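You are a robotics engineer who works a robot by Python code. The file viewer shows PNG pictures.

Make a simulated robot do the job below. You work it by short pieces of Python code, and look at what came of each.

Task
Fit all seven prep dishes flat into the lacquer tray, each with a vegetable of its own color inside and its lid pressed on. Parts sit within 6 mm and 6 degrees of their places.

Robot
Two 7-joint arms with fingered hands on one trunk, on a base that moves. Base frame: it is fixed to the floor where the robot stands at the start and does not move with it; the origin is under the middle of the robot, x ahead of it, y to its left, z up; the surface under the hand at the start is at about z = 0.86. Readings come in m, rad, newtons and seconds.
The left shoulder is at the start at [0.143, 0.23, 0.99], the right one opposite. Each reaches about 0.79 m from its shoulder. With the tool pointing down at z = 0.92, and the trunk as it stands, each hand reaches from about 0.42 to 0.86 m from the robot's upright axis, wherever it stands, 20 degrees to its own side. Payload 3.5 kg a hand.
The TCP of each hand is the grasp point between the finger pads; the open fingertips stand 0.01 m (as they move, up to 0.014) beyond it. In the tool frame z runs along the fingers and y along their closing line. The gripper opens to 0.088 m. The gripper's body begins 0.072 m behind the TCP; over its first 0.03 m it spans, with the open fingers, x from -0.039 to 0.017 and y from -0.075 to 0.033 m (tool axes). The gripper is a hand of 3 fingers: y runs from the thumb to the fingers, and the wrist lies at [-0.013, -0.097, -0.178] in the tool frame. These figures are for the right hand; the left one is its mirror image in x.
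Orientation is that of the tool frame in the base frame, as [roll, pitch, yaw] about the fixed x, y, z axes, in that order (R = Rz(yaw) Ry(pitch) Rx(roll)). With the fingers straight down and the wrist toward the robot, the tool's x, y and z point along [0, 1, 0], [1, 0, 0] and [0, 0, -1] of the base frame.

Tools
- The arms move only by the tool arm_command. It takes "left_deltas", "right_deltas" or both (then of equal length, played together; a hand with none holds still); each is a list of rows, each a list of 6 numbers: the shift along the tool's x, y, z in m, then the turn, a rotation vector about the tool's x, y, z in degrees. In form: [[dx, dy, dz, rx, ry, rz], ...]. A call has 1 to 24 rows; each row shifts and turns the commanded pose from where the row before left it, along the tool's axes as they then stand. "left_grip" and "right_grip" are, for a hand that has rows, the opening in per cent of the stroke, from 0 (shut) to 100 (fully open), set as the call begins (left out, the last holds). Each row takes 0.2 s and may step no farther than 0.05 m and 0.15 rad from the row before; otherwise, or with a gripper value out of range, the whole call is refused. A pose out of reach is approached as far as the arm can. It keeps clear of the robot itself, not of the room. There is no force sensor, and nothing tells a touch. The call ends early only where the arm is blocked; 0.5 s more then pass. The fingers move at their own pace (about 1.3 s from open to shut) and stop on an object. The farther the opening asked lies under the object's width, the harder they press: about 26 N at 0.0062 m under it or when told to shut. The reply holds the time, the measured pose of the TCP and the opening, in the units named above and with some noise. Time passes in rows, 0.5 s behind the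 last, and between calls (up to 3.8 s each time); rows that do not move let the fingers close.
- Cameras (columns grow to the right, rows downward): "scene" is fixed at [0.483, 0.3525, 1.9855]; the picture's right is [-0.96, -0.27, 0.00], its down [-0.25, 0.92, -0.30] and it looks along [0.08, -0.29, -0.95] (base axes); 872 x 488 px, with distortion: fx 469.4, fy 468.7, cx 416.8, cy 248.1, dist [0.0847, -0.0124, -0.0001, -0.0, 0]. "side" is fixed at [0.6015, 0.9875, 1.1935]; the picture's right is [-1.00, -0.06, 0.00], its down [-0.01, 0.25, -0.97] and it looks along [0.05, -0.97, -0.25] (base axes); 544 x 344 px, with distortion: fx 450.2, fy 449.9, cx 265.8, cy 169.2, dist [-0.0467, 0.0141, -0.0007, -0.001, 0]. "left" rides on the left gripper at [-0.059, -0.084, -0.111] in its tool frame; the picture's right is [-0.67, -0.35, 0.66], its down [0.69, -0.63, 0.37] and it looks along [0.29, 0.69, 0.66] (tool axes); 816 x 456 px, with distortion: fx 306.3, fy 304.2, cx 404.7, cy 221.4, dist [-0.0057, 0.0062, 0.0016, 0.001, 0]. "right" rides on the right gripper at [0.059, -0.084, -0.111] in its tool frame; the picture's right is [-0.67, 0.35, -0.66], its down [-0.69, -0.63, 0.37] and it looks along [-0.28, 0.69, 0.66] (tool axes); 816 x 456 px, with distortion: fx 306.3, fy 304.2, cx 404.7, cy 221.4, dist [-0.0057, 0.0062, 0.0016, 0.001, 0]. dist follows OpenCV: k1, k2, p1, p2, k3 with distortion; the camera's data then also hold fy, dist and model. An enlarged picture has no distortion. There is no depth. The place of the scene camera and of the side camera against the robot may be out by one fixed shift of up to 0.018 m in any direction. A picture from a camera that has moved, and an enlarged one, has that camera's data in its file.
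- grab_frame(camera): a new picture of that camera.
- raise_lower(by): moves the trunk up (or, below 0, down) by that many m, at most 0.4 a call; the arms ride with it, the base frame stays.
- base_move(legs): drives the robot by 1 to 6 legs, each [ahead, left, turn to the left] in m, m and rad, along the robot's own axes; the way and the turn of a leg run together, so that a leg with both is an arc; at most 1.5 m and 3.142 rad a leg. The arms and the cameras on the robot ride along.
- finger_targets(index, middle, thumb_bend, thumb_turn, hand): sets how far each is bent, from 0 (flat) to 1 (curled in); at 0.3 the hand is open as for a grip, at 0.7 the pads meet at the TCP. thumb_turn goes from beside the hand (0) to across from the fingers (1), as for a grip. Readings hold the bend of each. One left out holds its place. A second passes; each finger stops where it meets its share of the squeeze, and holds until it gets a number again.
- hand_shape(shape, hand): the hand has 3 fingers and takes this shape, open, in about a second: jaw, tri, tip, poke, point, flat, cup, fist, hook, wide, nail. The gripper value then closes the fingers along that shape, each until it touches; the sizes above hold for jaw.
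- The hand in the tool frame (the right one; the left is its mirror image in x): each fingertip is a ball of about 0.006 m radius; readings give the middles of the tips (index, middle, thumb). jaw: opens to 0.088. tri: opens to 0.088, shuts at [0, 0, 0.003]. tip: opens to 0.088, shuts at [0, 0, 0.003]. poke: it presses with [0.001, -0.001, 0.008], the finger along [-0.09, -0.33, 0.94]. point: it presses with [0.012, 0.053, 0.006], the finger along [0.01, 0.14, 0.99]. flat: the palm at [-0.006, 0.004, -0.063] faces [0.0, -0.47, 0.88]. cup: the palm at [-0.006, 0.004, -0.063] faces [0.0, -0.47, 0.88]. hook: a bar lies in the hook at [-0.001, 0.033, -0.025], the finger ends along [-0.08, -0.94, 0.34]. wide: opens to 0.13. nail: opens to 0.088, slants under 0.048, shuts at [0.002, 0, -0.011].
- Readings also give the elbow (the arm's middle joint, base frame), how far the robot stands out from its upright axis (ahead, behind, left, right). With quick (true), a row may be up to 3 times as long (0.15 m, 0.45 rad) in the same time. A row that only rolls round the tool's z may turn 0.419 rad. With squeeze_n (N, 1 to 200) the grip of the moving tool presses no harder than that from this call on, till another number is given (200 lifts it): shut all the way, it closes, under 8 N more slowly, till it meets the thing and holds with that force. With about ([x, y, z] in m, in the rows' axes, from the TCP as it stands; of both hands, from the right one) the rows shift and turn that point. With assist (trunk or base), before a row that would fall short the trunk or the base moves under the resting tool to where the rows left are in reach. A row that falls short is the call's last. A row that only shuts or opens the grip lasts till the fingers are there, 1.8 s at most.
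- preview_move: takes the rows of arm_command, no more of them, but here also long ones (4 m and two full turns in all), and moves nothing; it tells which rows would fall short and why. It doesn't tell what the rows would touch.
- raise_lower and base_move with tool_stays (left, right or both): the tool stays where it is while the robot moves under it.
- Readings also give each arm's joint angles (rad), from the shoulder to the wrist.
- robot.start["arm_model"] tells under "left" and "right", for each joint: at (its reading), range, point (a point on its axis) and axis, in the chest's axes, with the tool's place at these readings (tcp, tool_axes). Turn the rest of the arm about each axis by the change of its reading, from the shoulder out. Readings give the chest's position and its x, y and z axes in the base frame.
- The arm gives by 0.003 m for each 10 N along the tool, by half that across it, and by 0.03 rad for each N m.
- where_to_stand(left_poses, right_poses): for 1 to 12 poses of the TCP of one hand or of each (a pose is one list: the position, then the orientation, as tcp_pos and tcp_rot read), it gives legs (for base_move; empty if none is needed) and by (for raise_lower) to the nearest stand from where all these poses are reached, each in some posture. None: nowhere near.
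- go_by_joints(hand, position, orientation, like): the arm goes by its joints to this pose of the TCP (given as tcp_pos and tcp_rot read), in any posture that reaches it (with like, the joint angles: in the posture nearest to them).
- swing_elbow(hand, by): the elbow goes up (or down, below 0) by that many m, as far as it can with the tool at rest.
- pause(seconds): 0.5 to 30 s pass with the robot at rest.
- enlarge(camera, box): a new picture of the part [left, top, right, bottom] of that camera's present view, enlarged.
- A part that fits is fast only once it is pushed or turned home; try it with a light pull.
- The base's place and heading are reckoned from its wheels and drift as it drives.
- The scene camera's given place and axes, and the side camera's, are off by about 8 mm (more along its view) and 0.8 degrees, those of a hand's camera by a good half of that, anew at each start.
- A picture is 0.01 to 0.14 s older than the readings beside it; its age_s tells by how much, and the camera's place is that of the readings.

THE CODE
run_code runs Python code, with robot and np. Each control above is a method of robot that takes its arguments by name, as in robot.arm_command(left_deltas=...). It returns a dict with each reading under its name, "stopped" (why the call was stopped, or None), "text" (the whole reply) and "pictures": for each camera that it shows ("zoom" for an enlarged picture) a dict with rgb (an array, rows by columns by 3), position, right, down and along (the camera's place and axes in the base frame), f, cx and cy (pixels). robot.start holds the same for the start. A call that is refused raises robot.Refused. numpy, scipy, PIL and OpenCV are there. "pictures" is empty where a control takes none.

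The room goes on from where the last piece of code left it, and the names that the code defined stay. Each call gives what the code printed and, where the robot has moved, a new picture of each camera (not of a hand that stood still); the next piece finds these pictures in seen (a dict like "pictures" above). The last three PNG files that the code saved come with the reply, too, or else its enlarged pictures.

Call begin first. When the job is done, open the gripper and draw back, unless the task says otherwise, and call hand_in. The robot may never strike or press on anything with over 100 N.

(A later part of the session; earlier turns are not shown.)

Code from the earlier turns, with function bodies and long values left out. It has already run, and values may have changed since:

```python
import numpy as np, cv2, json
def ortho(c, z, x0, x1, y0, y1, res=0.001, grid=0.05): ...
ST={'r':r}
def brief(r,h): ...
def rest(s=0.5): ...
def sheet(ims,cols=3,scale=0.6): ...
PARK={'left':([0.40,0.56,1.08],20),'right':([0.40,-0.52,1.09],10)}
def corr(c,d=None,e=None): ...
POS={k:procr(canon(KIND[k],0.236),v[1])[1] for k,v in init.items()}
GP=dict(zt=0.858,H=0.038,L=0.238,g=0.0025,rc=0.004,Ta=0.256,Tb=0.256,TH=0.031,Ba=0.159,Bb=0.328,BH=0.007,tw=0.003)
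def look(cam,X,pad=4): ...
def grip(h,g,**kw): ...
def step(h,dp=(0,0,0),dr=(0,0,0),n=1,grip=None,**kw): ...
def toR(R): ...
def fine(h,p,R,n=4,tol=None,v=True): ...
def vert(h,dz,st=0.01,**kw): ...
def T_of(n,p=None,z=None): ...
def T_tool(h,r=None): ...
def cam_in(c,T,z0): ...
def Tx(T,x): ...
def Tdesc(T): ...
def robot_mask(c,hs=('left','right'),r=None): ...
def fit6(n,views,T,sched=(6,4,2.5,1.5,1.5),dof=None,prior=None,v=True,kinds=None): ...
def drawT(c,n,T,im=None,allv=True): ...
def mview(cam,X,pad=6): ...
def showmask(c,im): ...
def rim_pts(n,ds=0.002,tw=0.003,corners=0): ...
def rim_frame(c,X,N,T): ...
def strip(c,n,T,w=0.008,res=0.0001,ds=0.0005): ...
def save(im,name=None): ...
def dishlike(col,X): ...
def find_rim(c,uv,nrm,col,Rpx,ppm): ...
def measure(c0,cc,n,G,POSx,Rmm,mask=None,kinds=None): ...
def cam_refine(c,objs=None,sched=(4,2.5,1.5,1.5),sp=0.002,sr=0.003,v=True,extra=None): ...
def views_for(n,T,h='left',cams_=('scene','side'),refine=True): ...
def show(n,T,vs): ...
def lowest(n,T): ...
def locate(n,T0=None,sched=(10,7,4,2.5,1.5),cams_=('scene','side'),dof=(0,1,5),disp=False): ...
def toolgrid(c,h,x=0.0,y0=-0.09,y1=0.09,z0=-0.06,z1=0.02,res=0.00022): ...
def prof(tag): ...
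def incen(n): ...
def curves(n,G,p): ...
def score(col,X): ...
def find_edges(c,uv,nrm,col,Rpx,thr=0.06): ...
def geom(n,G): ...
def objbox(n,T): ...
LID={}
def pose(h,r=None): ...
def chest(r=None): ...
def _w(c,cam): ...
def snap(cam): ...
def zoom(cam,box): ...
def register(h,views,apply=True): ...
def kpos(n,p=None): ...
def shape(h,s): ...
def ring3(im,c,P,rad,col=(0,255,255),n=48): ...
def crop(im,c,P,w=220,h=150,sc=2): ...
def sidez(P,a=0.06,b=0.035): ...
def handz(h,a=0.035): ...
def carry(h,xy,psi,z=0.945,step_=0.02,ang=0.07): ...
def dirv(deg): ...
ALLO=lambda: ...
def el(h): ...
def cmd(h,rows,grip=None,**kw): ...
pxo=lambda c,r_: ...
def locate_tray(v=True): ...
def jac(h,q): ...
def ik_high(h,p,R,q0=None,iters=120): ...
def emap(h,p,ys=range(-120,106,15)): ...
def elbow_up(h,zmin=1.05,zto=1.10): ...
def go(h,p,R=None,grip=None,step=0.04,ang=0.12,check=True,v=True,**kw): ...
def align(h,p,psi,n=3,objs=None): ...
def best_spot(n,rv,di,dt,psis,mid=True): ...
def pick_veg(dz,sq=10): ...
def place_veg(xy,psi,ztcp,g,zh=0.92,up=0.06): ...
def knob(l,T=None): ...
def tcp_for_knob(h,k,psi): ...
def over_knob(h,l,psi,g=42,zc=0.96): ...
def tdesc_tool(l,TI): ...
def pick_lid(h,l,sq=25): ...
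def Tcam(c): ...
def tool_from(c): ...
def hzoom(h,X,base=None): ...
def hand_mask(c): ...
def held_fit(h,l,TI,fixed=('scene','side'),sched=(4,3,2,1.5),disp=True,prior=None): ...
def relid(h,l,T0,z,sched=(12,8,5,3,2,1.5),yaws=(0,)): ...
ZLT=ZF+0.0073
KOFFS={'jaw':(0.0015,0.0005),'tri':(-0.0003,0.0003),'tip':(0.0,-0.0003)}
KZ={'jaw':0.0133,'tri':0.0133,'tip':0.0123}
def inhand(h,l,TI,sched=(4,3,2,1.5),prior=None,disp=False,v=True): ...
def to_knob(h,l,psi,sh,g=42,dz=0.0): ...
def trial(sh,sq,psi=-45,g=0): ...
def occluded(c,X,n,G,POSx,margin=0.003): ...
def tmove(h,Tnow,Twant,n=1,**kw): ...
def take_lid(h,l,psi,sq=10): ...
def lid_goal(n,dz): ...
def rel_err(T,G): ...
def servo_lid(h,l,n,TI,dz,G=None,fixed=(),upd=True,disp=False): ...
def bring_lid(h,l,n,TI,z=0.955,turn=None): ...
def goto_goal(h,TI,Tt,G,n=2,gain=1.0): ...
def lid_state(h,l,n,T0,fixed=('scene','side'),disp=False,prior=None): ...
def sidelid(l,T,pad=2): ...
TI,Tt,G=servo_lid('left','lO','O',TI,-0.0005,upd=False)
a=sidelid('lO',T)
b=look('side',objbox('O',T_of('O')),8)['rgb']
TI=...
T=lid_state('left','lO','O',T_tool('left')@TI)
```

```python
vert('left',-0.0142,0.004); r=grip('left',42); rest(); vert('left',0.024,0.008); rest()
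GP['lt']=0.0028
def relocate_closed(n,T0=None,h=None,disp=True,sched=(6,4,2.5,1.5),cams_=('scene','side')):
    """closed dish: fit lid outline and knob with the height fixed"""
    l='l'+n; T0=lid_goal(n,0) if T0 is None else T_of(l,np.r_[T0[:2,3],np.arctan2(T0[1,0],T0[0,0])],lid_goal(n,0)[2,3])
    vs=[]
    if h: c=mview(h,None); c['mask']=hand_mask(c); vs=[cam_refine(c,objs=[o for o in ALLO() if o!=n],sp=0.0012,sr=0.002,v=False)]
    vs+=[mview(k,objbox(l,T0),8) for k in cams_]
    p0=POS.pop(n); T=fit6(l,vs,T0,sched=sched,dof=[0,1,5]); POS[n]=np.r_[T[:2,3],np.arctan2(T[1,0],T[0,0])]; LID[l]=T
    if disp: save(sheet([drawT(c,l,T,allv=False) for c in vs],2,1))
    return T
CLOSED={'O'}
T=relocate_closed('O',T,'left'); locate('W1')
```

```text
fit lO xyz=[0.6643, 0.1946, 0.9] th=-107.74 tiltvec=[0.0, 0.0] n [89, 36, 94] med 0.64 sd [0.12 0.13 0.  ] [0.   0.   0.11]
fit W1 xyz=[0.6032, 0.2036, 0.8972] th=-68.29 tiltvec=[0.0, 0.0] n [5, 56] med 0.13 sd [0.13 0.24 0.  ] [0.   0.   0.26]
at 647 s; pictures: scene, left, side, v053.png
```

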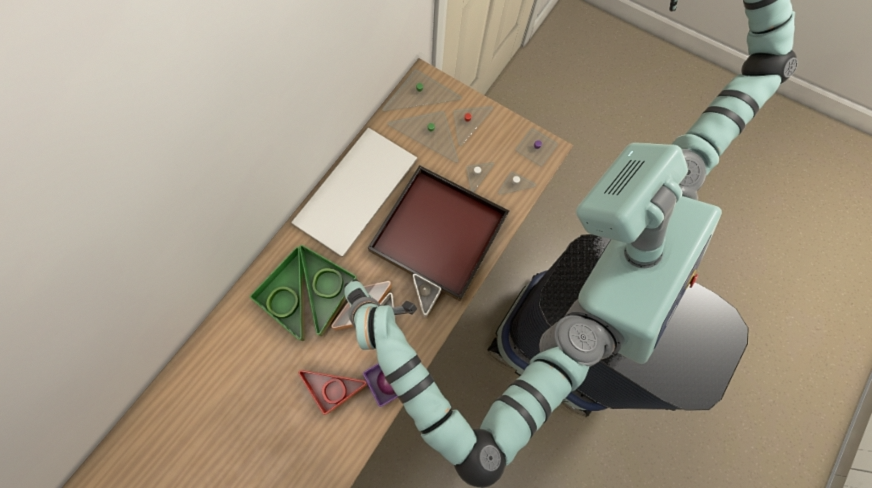

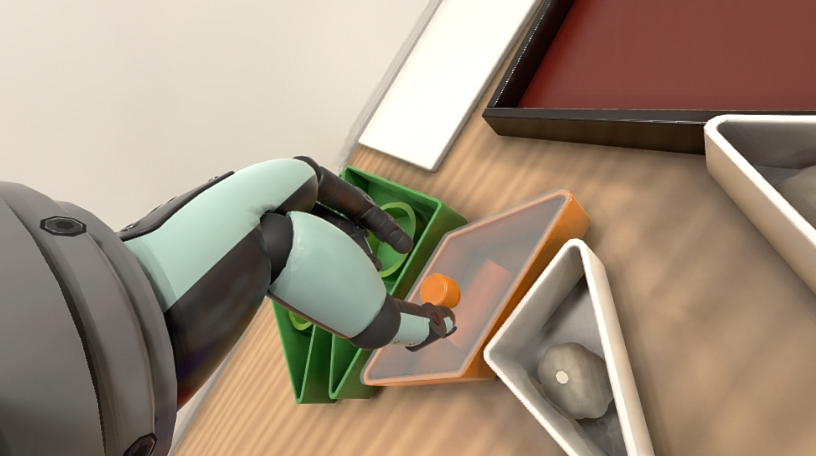

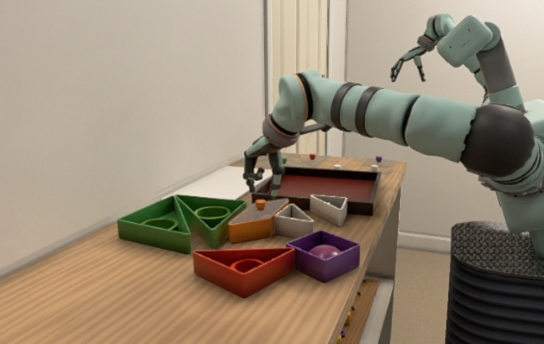

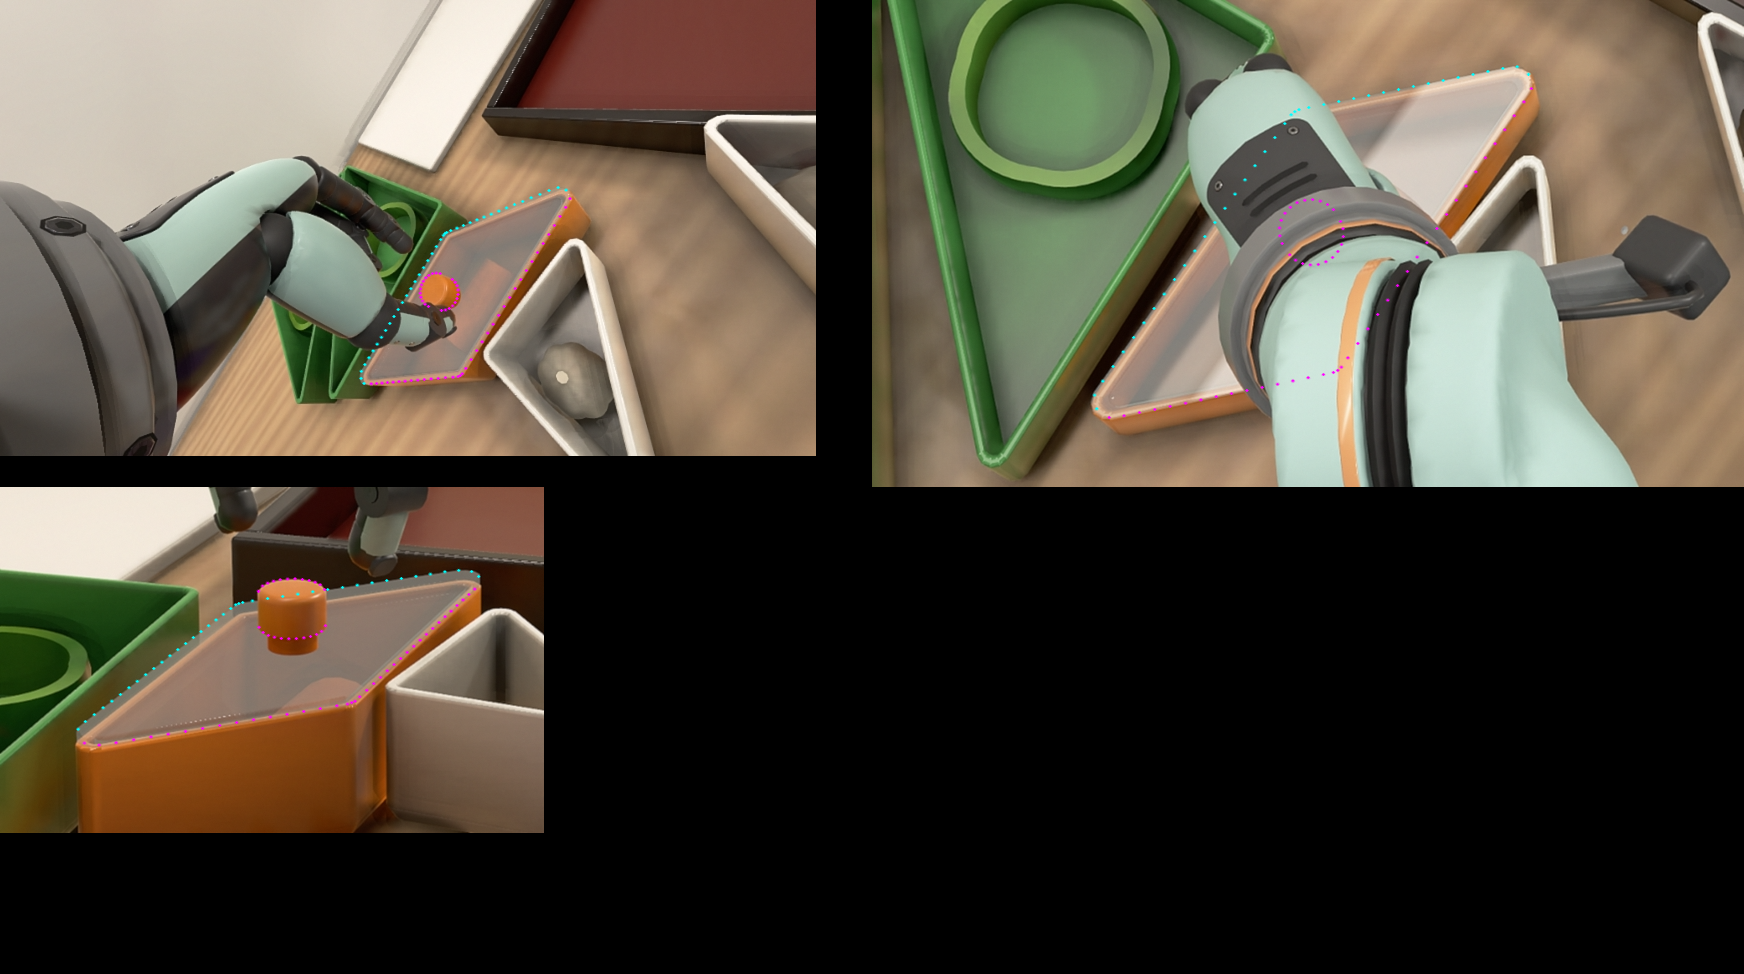

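```python
names=[k for k,v in globals().items() if callable(v) and getattr(v,'__module__',None) in ('__main__',None,'builtins') and not k.startswith('_')]
c=corr(snap('scene'))
save(ortho(c,0.88,0.25,0.98,-0.55,0.52,res=0.0008))
print(KOFFS,KZ,ZLT,PARK)
print(ST['r']['text'])
```

```text
{'jaw': (0.0015, 0.0005), 'tri': (-0.0003, 0.0003), 'tip': (0.0003, -0.0018)} {'jaw': 0.0133, 'tri': 0.0133, 'tip': 0.0123} 0.8728675557538063 {'left': ([0.4, 0.56, 1.08], 20), 'right': ([0.4, -0.52, 1.09], 10)}
time_s: 646.7
left_tcp_pos: [0.6613, 0.1928, 0.9374]
left_tcp_rot: [3.127, -0.007, 0.912]
left_gripper_width: 0.0374
left_shape: tip
left_bend: [0.53, 0.93, 0.54, 1.0]
left_fingertips: [[0.0005, 0.0243, 0.0029], [0.007, -0.0029, -0.0403], [-0.0005, -0.0245, 0.0031]]
left_joint angles: [1.96, 1.873, -1.386, 1.794, 2.178, -1.203, 0.38]
left_elbow: [0.3535, 0.4233, 1.0742]
right_tcp_pos: [0.2084, -0.6183, 1.0928]
right_tcp_rot: [-3.135, 0.001, 1.424]
right_gripper_width: 0.0876
right_shape: jaw
right_bend: [0.3, 0.3, 0.3, 0.97]
right_fingertips: [[0.0046, 0.0493, 0.0014], [-0.0085, 0.0496, 0.0029], [0.0005, -0.0496, 0.001]]
right_joint angles: [2.21, 2.189, -1.101, 1.58, 2.677, -2.115, 0.593]
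right_elbow: [-0.069, -0.5251, 1.0708]
trunk travel left (down, up): [-0.078, 0.377]
robot x, y, heading: [-0.0042, -0.0017, -0.321]
stands out: [0.612, 0.264, 0.584, 0.61]
chest position: [0.0736, -0.0251, 0.9819]
chest axes: [[0.8818, -0.2968, -0.3664], [0.3191, 0.9477, 0.0003], [0.3472, -0.1171, 0.9304]]
at 647 s; pictures: v054.png
```

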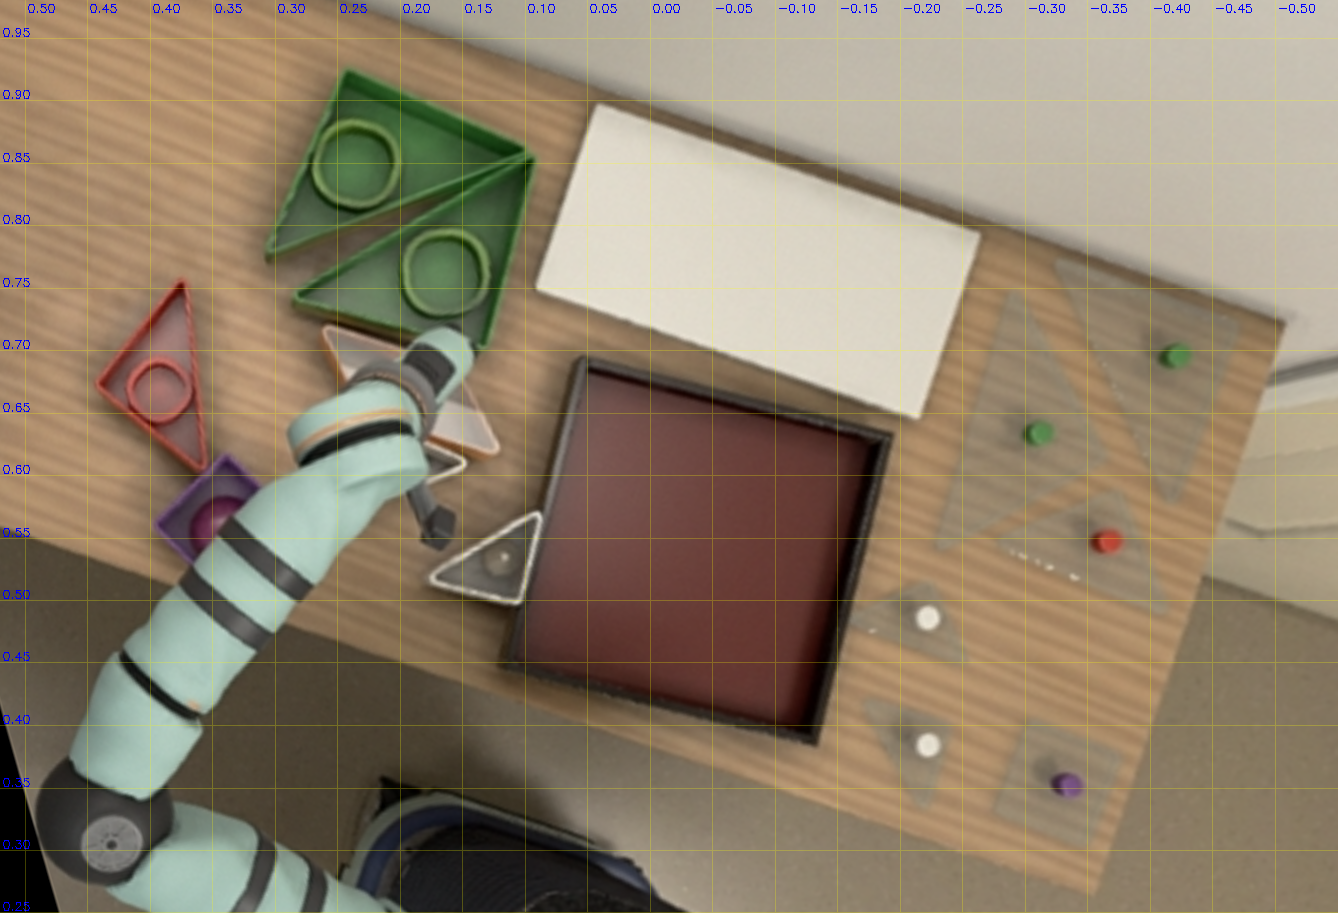

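```python
h='left'
for l in ['lR','lP','lW1','lW2','lG2','lG1']:
    k=knob(l); th=np.degrees(np.arctan2(LID[l][1,0],LID[l][0,0]))
    print(l,np.round(k,3),round(th,1),'| low:',emap(h,[k[0],k[1],0.878],range(-135,61,15)),'\n      | high:',emap(h,[k[0],k[1],0.955],range(-135,61,15)))
for n in ['R','P','W1','W2','G2','G1','O']:
    k=kpos(n); print(n,np.round(k,3),round(np.degrees(POS[n][2]),1),emap(h,[k[0],k[1],0.912],range(-105,121,15)))
```

```text
lR [ 0.546 -0.367  0.865] -112.7 | low: -90:1.07 -75:1.10 -60:1.12 -45:1.12 -30:1.12 -15:1.11 0:1.05 
      | high: -90:1.08 -75:1.12 -60:1.12 -45:1.12 -30:1.12 -15:1.11
lP [ 0.351 -0.335  0.865] -21.0 | low: -135:1.09 -120:1.12 -105:1.12 -90:1.12 -75:1.12 -60:1.12 -45:1.12 -30:1.13 -15:1.13 0:1.13 15:1.12 
      | high: -135:1.11 -120:1.12 -105:1.12 -90:1.12 -75:1.14 -60:1.15 -45:1.16 -30:1.17 -15:1.17 0:1.17 15:1.16
lW1 [ 0.485 -0.221  0.865] -110.3 | low: -135:1.06 -120:1.10 -105:1.12 -90:1.12 -75:1.12 -60:1.12 -45:1.12 -30:1.13 -15:1.13 0:1.14 15:1.14 30:1.15 45:1.17 
      | high: -135:1.07 -120:1.11 -105:1.12 -90:1.12 -75:1.13 -60:1.14 -45:1.15 -30:1.15 -15:1.17 0:1.17 15:1.18 30:1.18
lW2 [ 0.383 -0.221  0.865] -151.1 | low: -135:1.12 -120:1.12 -105:1.13 -90:1.13 -75:1.13 -60:1.13 -45:1.13 -30:1.15 -15:1.15 0:1.16 15:1.19 30:1.21 
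      | high: -135:1.12 -120:1.12 -105:1.13 -90:1.13 -75:1.14 -60:1.16 -45:1.17 -30:1.19 -15:1.19 0:1.20 15:1.21
lG2 [ 0.633 -0.312  0.865] 163.7 | low: -75:1.07 -60:1.10 -45:1.12 -30:1.12 -15:1.11 0:1.07 
      | high: -75:1.08 -60:1.11 -45:1.12 -30:1.12 -15:1.11
lG1 [ 0.695 -0.422  0.865] -154.7 | low:  
      | high: 
R [0.674 0.397] 6.0 -45:1.07 -30:1.09 -15:1.12 0:1.12 15:1.12 30:1.12 45:1.07 60:1.07 75:1.10 90:1.12 105:1.12
P [0.558 0.34 ] -135.3 -75:1.03 -60:1.08 -45:1.12 -30:1.12 -15:1.12 0:1.12 15:1.12 30:1.12 45:1.12 60:1.12 75:1.12 90:1.17
W1 [0.608 0.205] -68.3 -75:1.07 -60:1.08 -45:1.11 -30:1.12 -15:1.11 0:1.08 15:1.08 30:1.11 45:1.12 60:1.14
W2 [0.524 0.125] 121.1 -90:1.08 -75:1.08 -60:1.11 -45:1.12 -30:1.09 -15:1.08 0:1.06 15:1.08 30:1.12
G2 [0.755 0.169] 120.3 -90:1.03 -75:1.05 -60:1.09 -45:1.12 -30:1.12 -15:1.12 0:1.12 15:1.12 30:1.12 45:1.12 60:1.12 75:1.12 90:1.12
G1 [0.856 0.221] -68.6 -30:1.04 -15:1.09 0:1.11 15:1.11 30:1.10 45:1.08
O [0.664 0.195] -107.7 -90:1.03 -75:1.09 -60:1.11 -45:1.09 -30:1.08 -15:1.09 0:1.11 15:1.12 30:1.12 45:1.12 60:1.12 75:1.15
at 647 s; pictures: none, as the robot has not moved
```

```python
h='left'; l='lR'; n='R'
vert(h,0.03,0.012)
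go(h,[0.55,-0.05,0.97],-55,step=0.03,ang=0.08)
k=knob(l); xy=tcp_for_knob(h,k,-72)
go(h,[*xy,0.95],-72,step=0.03,ang=0.08); print(el(h))
c=relid(h,l,LID[l],GP['lz'],sched=(5,3,2,1.5))
save(drawT(c,l,LID[l],allv=False))
```

```text
t=650.6 left p=[0.5471, -0.0522, 0.9706] yaw=-54.90 zt=[-0.0, -0.005, -1.0] w=0.0374 stop=None err [-2.9, -2.2, 0.6] [-0.27, 0.02, 0.1] elbow z 1.1079
t=654.0 left p=[0.5471, -0.3722, 0.9505] yaw=-71.98 zt=[-0.0, 0.005, -1.0] w=0.0374 stop=None err [0.7, -3.7, 0.5] [0.27, 0.03, 0.02] elbow z 1.0726
elbow=[0.4329, -0.0087, 1.0726] q=[2.244, 0.241, -1.248, 0.742, 2.054, -1.332, 0.461]
cam left n 38 med 0.23 true-minus-read at TCP (mm) [-0.3  0.3 -1.1] rot [ 0.01  0.03 -0.01] sd [0.5 0.5 0.7 1.8 1.9 1.7]
relid lR 86 xyz=[0.5401, -0.3643, 0.8653] th=-112.75 tiltvec=[0.0, 0.0]
at 654 s; pictures: scene, left, side, v055.png
```

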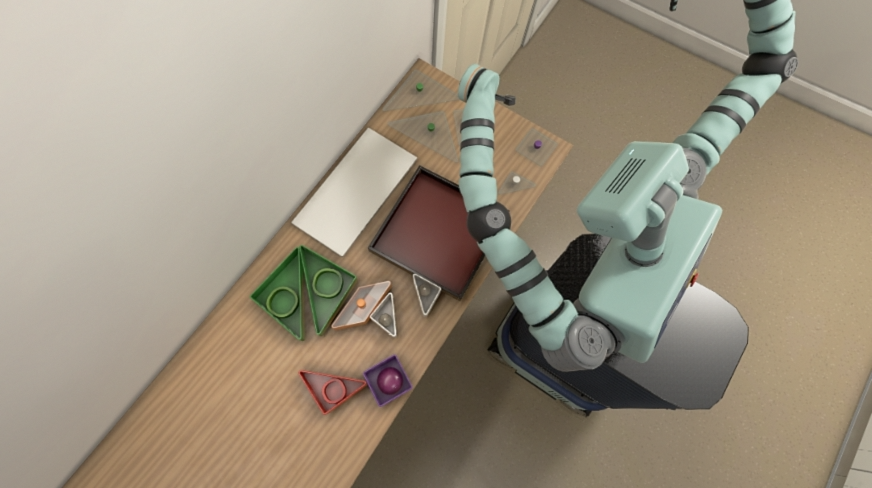

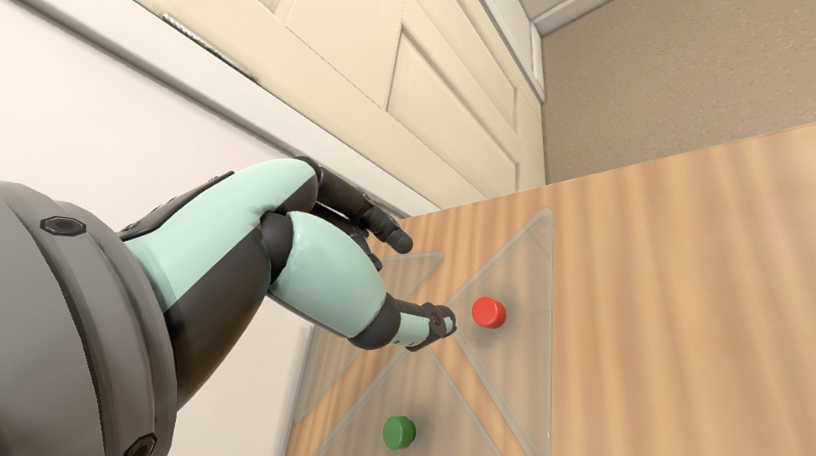

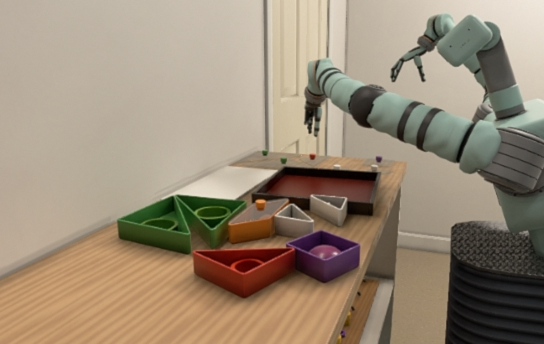

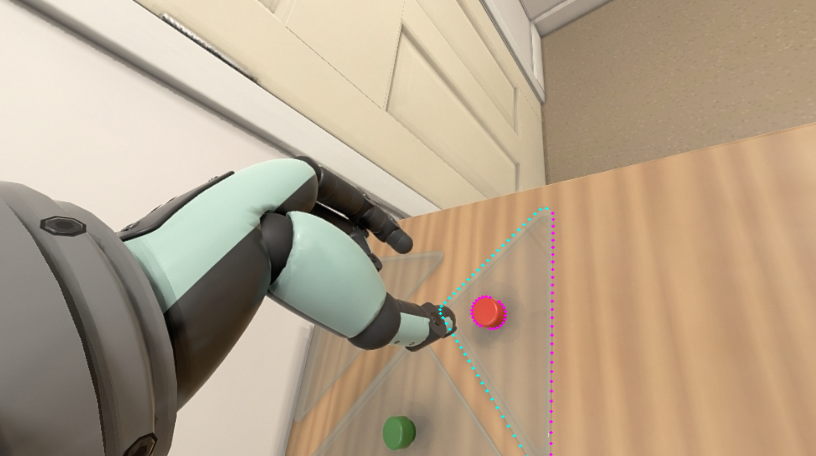

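```python
POS.pop('kR',None)
TI=take_lid(h,l,-72)
TI=inhand(h,l,TI,disp=True); print(el(h))
```

```text
last correction [-0.7  1.2 -0.1]
    knob base in tool [0.0, -0.6, 13.7] normal tilt(deg) [0.01, 0.07] yaw -40.73 [[0.0005, 0.0243, 0.0029], [0.007, -0.0029, -0.0403], [-0.0005, -0.0245, 0.0031]] 0.0374
    knob base in tool [0.6, -0.1, 12.9] normal tilt(deg) [0.05, -0.63] yaw -40.55 [[-0.0012, 0.0139, 0.0028], [0.0069, -0.0035, -0.0488], [0.0001, -0.0117, 0.0021]] 0.0161
    knob base in tool [0.1, -0.3, 13.0] normal tilt(deg) [0.02, -1.06] yaw -39.84 [[-0.0012, 0.0139, 0.0028], [0.0077, -0.0012, -0.0494], [-0.0011, -0.0125, 0.0028]] 0.0158
    knob base in tool [0.0, -0.3, 12.9] normal tilt(deg) [0.17, -1.28] yaw -39.70 [[-0.0012, 0.0139, 0.0028], [0.0077, -0.0012, -0.0494], [-0.0011, -0.0125, 0.0028]] 0.0158
elbow=[0.4541, 0.0114, 1.0449] q=[2.166, 0.304, -1.342, 0.934, 1.962, -1.18, 0.522]
at 666 s; pictures: scene, left, side, v056.png
```

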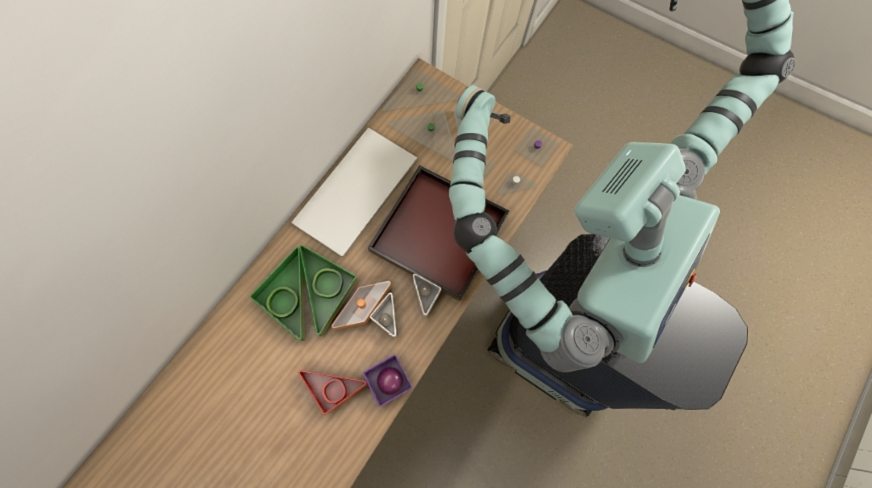

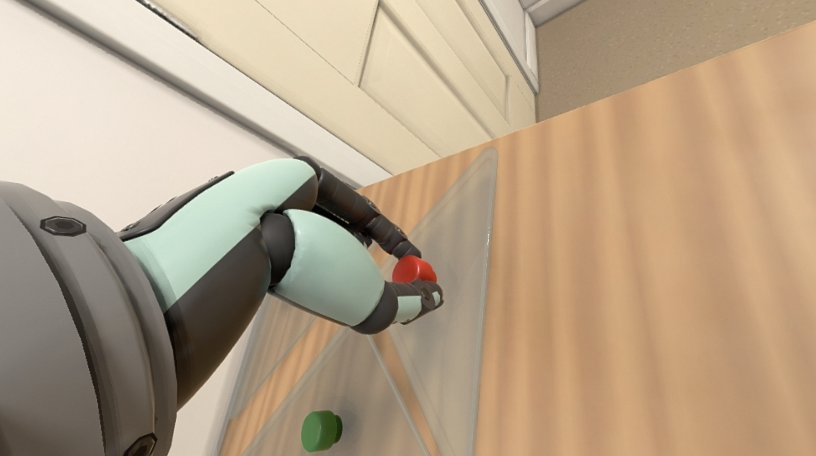

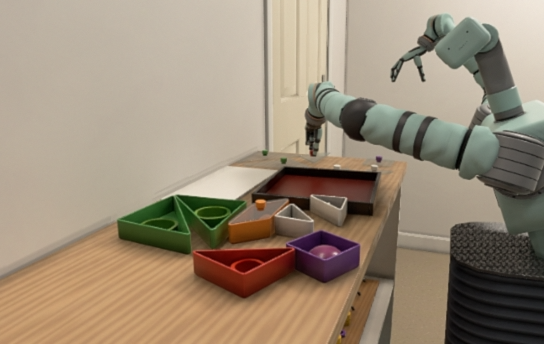

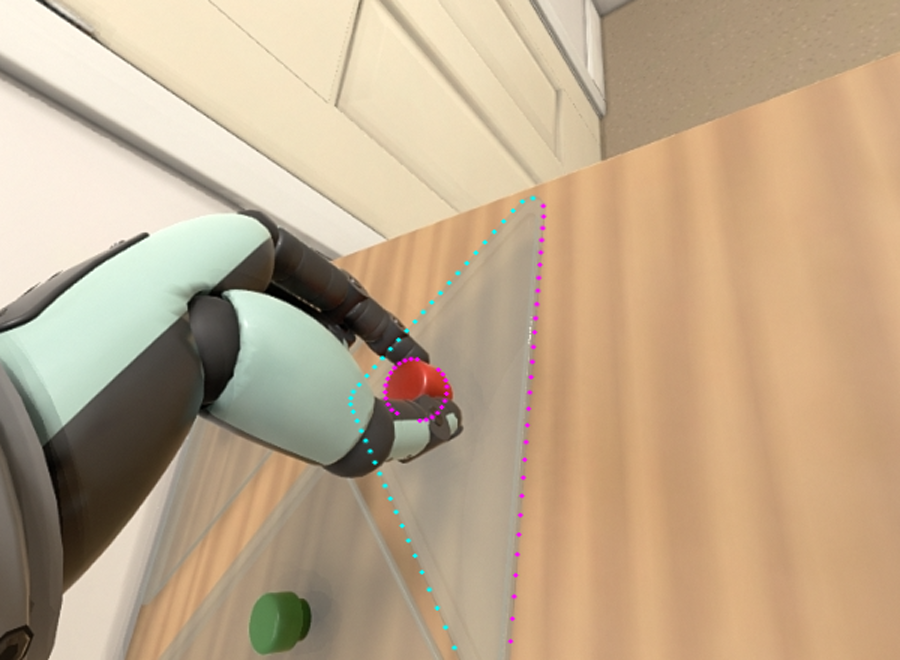

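```python
p,R=pose(h); vert(h,0.96-p[2],0.012)
go(h,[0.62,0.0,0.96],-25,step=0.02,ang=0.07); print(el(h))
T,TI,Tt=held_fit(h,l,TI,sched=(6,4,3,2,1.5))
```

```text
t=673.8 left p=[0.6194, -0.001, 0.9591] yaw=-24.94 zt=[-0.0, 0.003, -1.0] w=0.0142 stop=None err [-0.6, -1.0, -0.9] [0.19, 0.01, 0.06] elbow z 1.1162
elbow=[0.4385, 0.322, 1.1162] q=[2.335, 1.421, -1.573, 1.941, 1.916, -1.431, 1.382]
cam left n 216 med 0.21 true-minus-read at TCP (mm) [-0.1  0.6 -1.2] rot [-0.14 -0.05 -0.11] sd [0.3 0.2 0.2 0.8 0.9 0.5]
fit lR xyz=[0.6138, -0.0039, 0.9462] th=-62.09 tiltvec=[0.2, -0.82] n [43, 26, 47] med 0.40 sd [0.2  0.22 0.12] [0.28 0.26 0.19]
    knob base in tool [-0.3, -0.5, 12.9] normal tilt(deg) [0.61, 0.58] yaw -37.18
at 674 s; pictures: scene, left, side, v057.png
```

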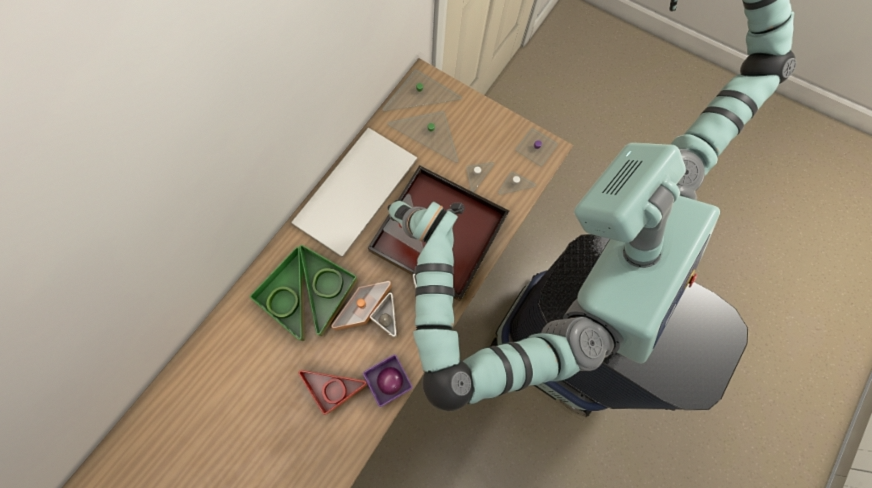

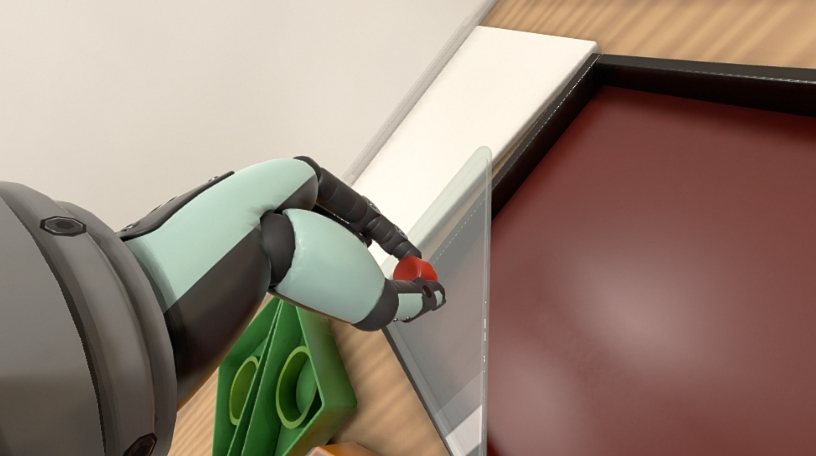

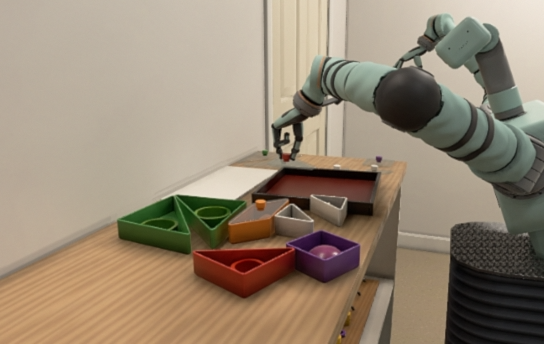

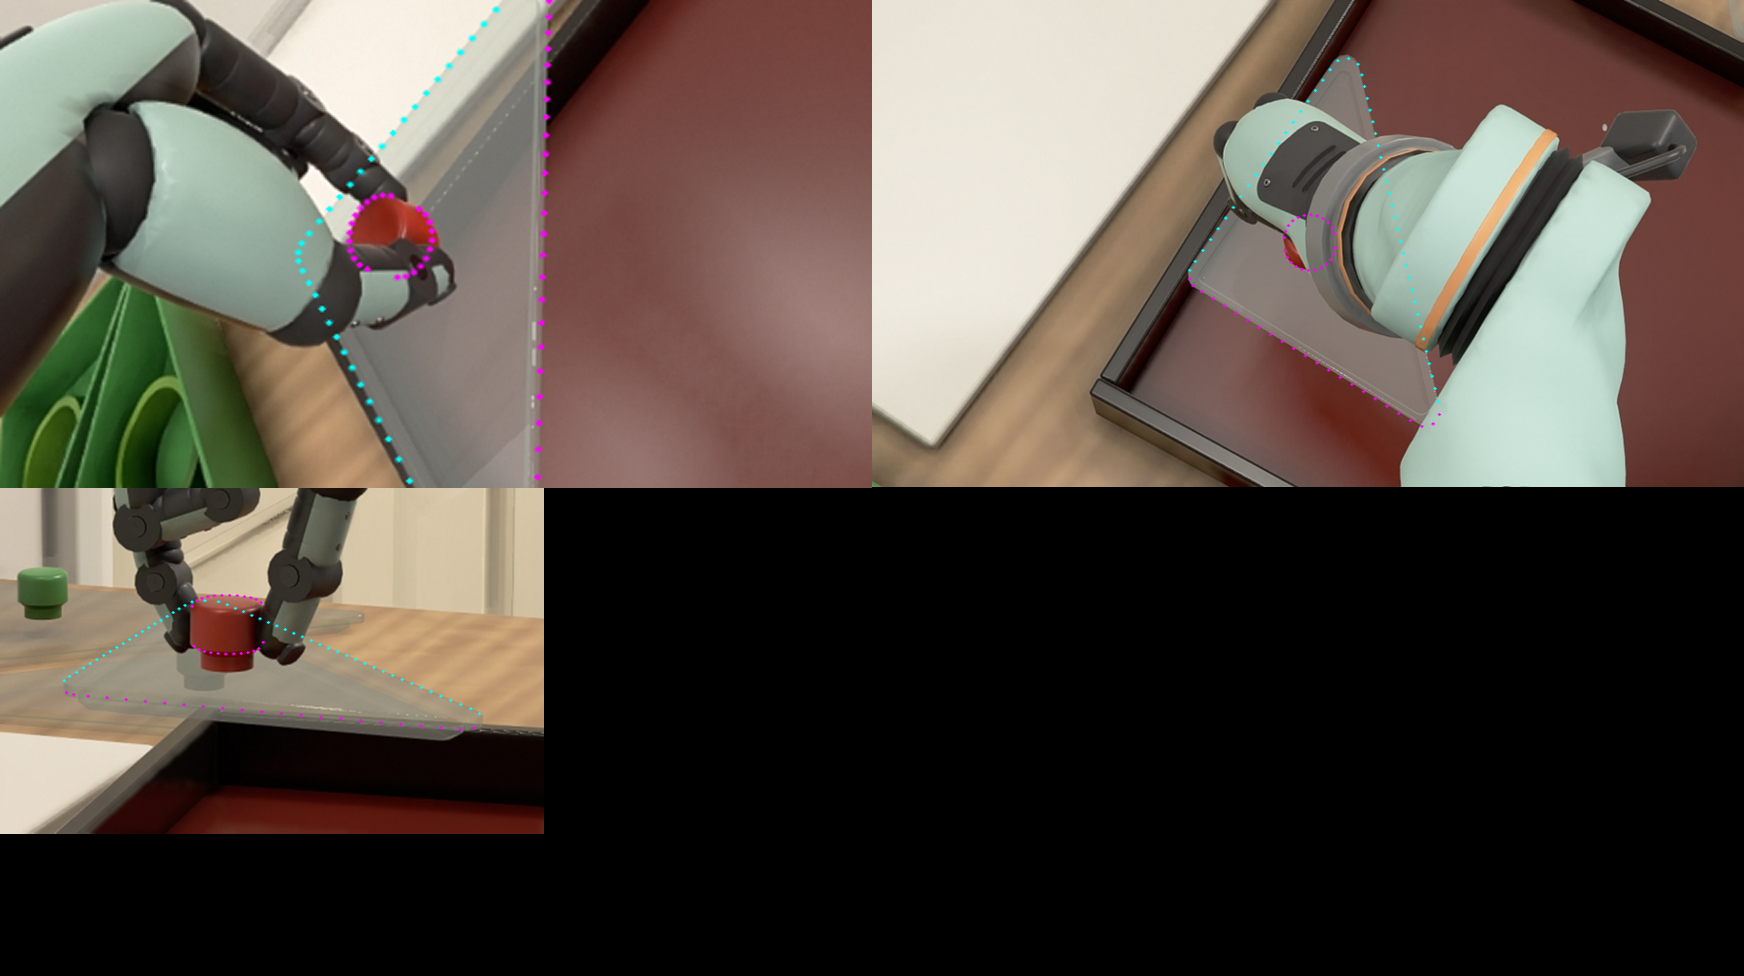

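```python
go(h,[0.68,0.2,0.96],10,step=0.02,ang=0.07,v=False)
bring_lid(h,l,n,TI,z=0.96)
TI=inhand(h,l,TI,sched=(5,4,3,2,1.5))
TI,Tt,G=servo_lid(h,l,n,TI,0.010,fixed=('scene','side'),disp=True)
save(sidelid(l,Tt@TI))
```

```text
t=682.6 left p=[0.6747, 0.3959, 0.9332] yaw=43.36 zt=[-0.002, -0.012, -1.0] w=0.0163 stop=None elbow=[0.3239, 0.4399, 1.072] q=[2.135, 1.981, -1.623, 1.662, 1.791, -1.747, 1.749]
    knob base in tool [0.5, -1.1, 12.3] normal tilt(deg) [1.18, 0.4] yaw -38.15 [[-0.0001, 0.013, 0.0025], [0.0077, -0.0012, -0.0494], [0.0001, -0.0129, 0.0018]] 0.0163
cam left n 66 med 0.32 true-minus-read at TCP (mm) [-0.8  1.4  1.3] rot [ 0.03  0.02 -0.02] sd [0.4 0.4 0.5 1.8 1.8 1.5]
  dish seen vs known [ 0.09 -0.08  0.  ] [ 0.    0.   -0.01]
fit lR xyz=[0.6721, 0.3913, 0.9218] th=5.22 tiltvec=[0.04, 0.29] n [60, 27, 71] med 0.89 sd [0.18 0.13 0.13] [0.25 0.15 0.15]
    knob base in tool [0.9, -0.3, 13.2] normal tilt(deg) [0.82, 0.4] yaw -38.22
  lid minus goal [-2.36  1.53 11.8 ] [ 0.04  0.29 -0.73]
at 683 s; pictures: scene, left, side, v058.png, v059.png
```

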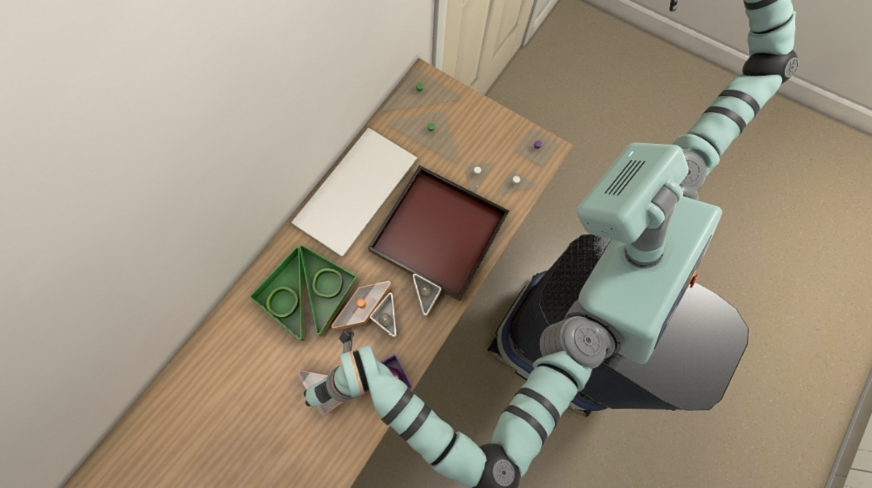

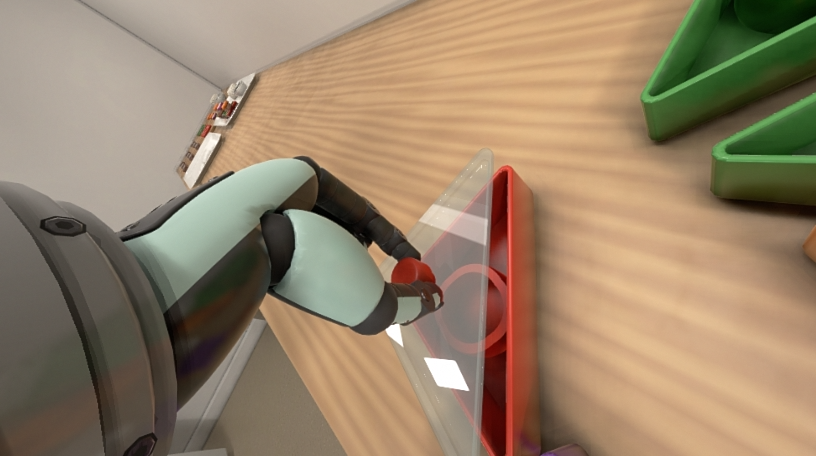

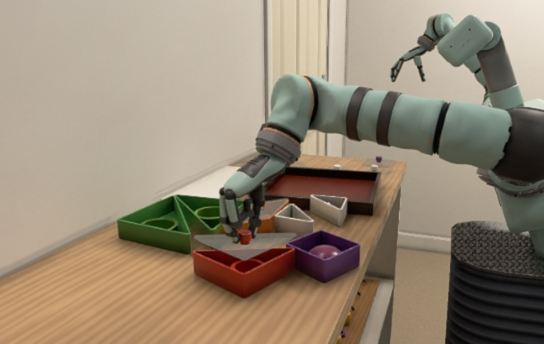

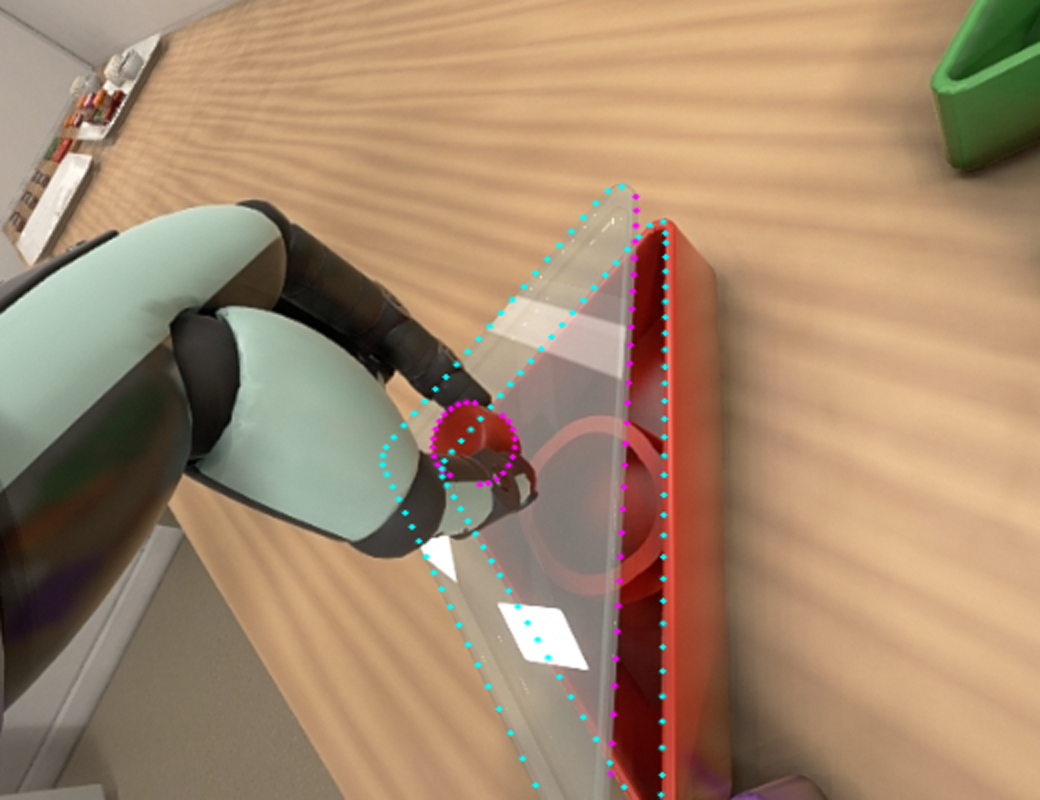

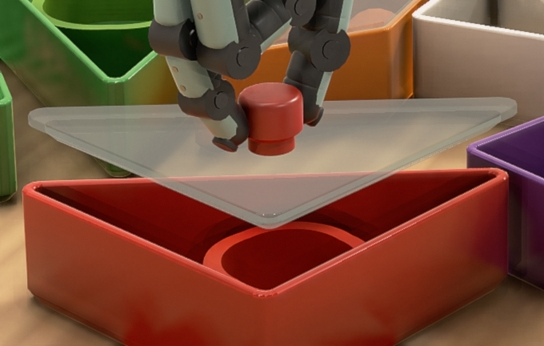

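```python
goto_goal(h,TI,Tt,G)
TI,Tt,G=servo_lid(h,l,n,TI,0.006,fixed=('scene','side'))
goto_goal(h,TI,Tt,G)
TI,Tt,G=servo_lid(h,l,n,TI,0.006,fixed=('scene','side'),disp=True)
c=mview('side',objbox(l,Tt@TI),3); save(cv2.resize(drawT(c,n,T_of(n),drawT(c,l,Tt@TI,allv=False),allv=False),None,fx=2,fy=2,interpolation=cv2.INTER_CUBIC))
```

```text
cam left n 57 med 0.28 true-minus-read at TCP (mm) [-1.9  0.2  0.2] rot [ 0.02  0.04 -0.01] sd [0.4 0.4 0.6 1.9 1.9 1.5]
  dish seen vs known [-0.03 -0.06  0.  ] [ 0.    0.   -0.07]
fit lR xyz=[0.674, 0.3908, 0.9102] th=5.46 tiltvec=[-0.61, -0.22] n [60, 28, 68] med 0.89 sd [0.17 0.13 0.13] [0.23 0.15 0.15]
    knob base in tool [1.1, -0.1, 13.5] normal tilt(deg) [0.57, 0.09] yaw -38.41
  lid minus goal [-0.33  1.    4.18] [-0.61 -0.22 -0.43]
cam left n 55 med 0.32 true-minus-read at TCP (mm) [-1.7  0.7  1.1] rot [ 0.04  0.03 -0.02] sd [0.4 0.4 0.6 1.9 1.9 1.5]
  dish seen vs known [-0.03 -0.09  0.  ] [ 0.    0.   -0.08]
fit lR xyz=[0.6748, 0.3907, 0.9052] th=5.87 tiltvec=[-0.35, 0.01] n [60, 28, 64] med 0.84 sd [0.17 0.13 0.12] [0.21 0.15 0.15]
    knob base in tool [1.2, 0.1, 13.7] normal tilt(deg) [0.38, -0.08] yaw -38.50
  lid minus goal [ 0.49  0.93 -0.82] [-0.35  0.01 -0.  ]
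at 686 s; pictures: scene, left, side, v060.png, v061.png
```

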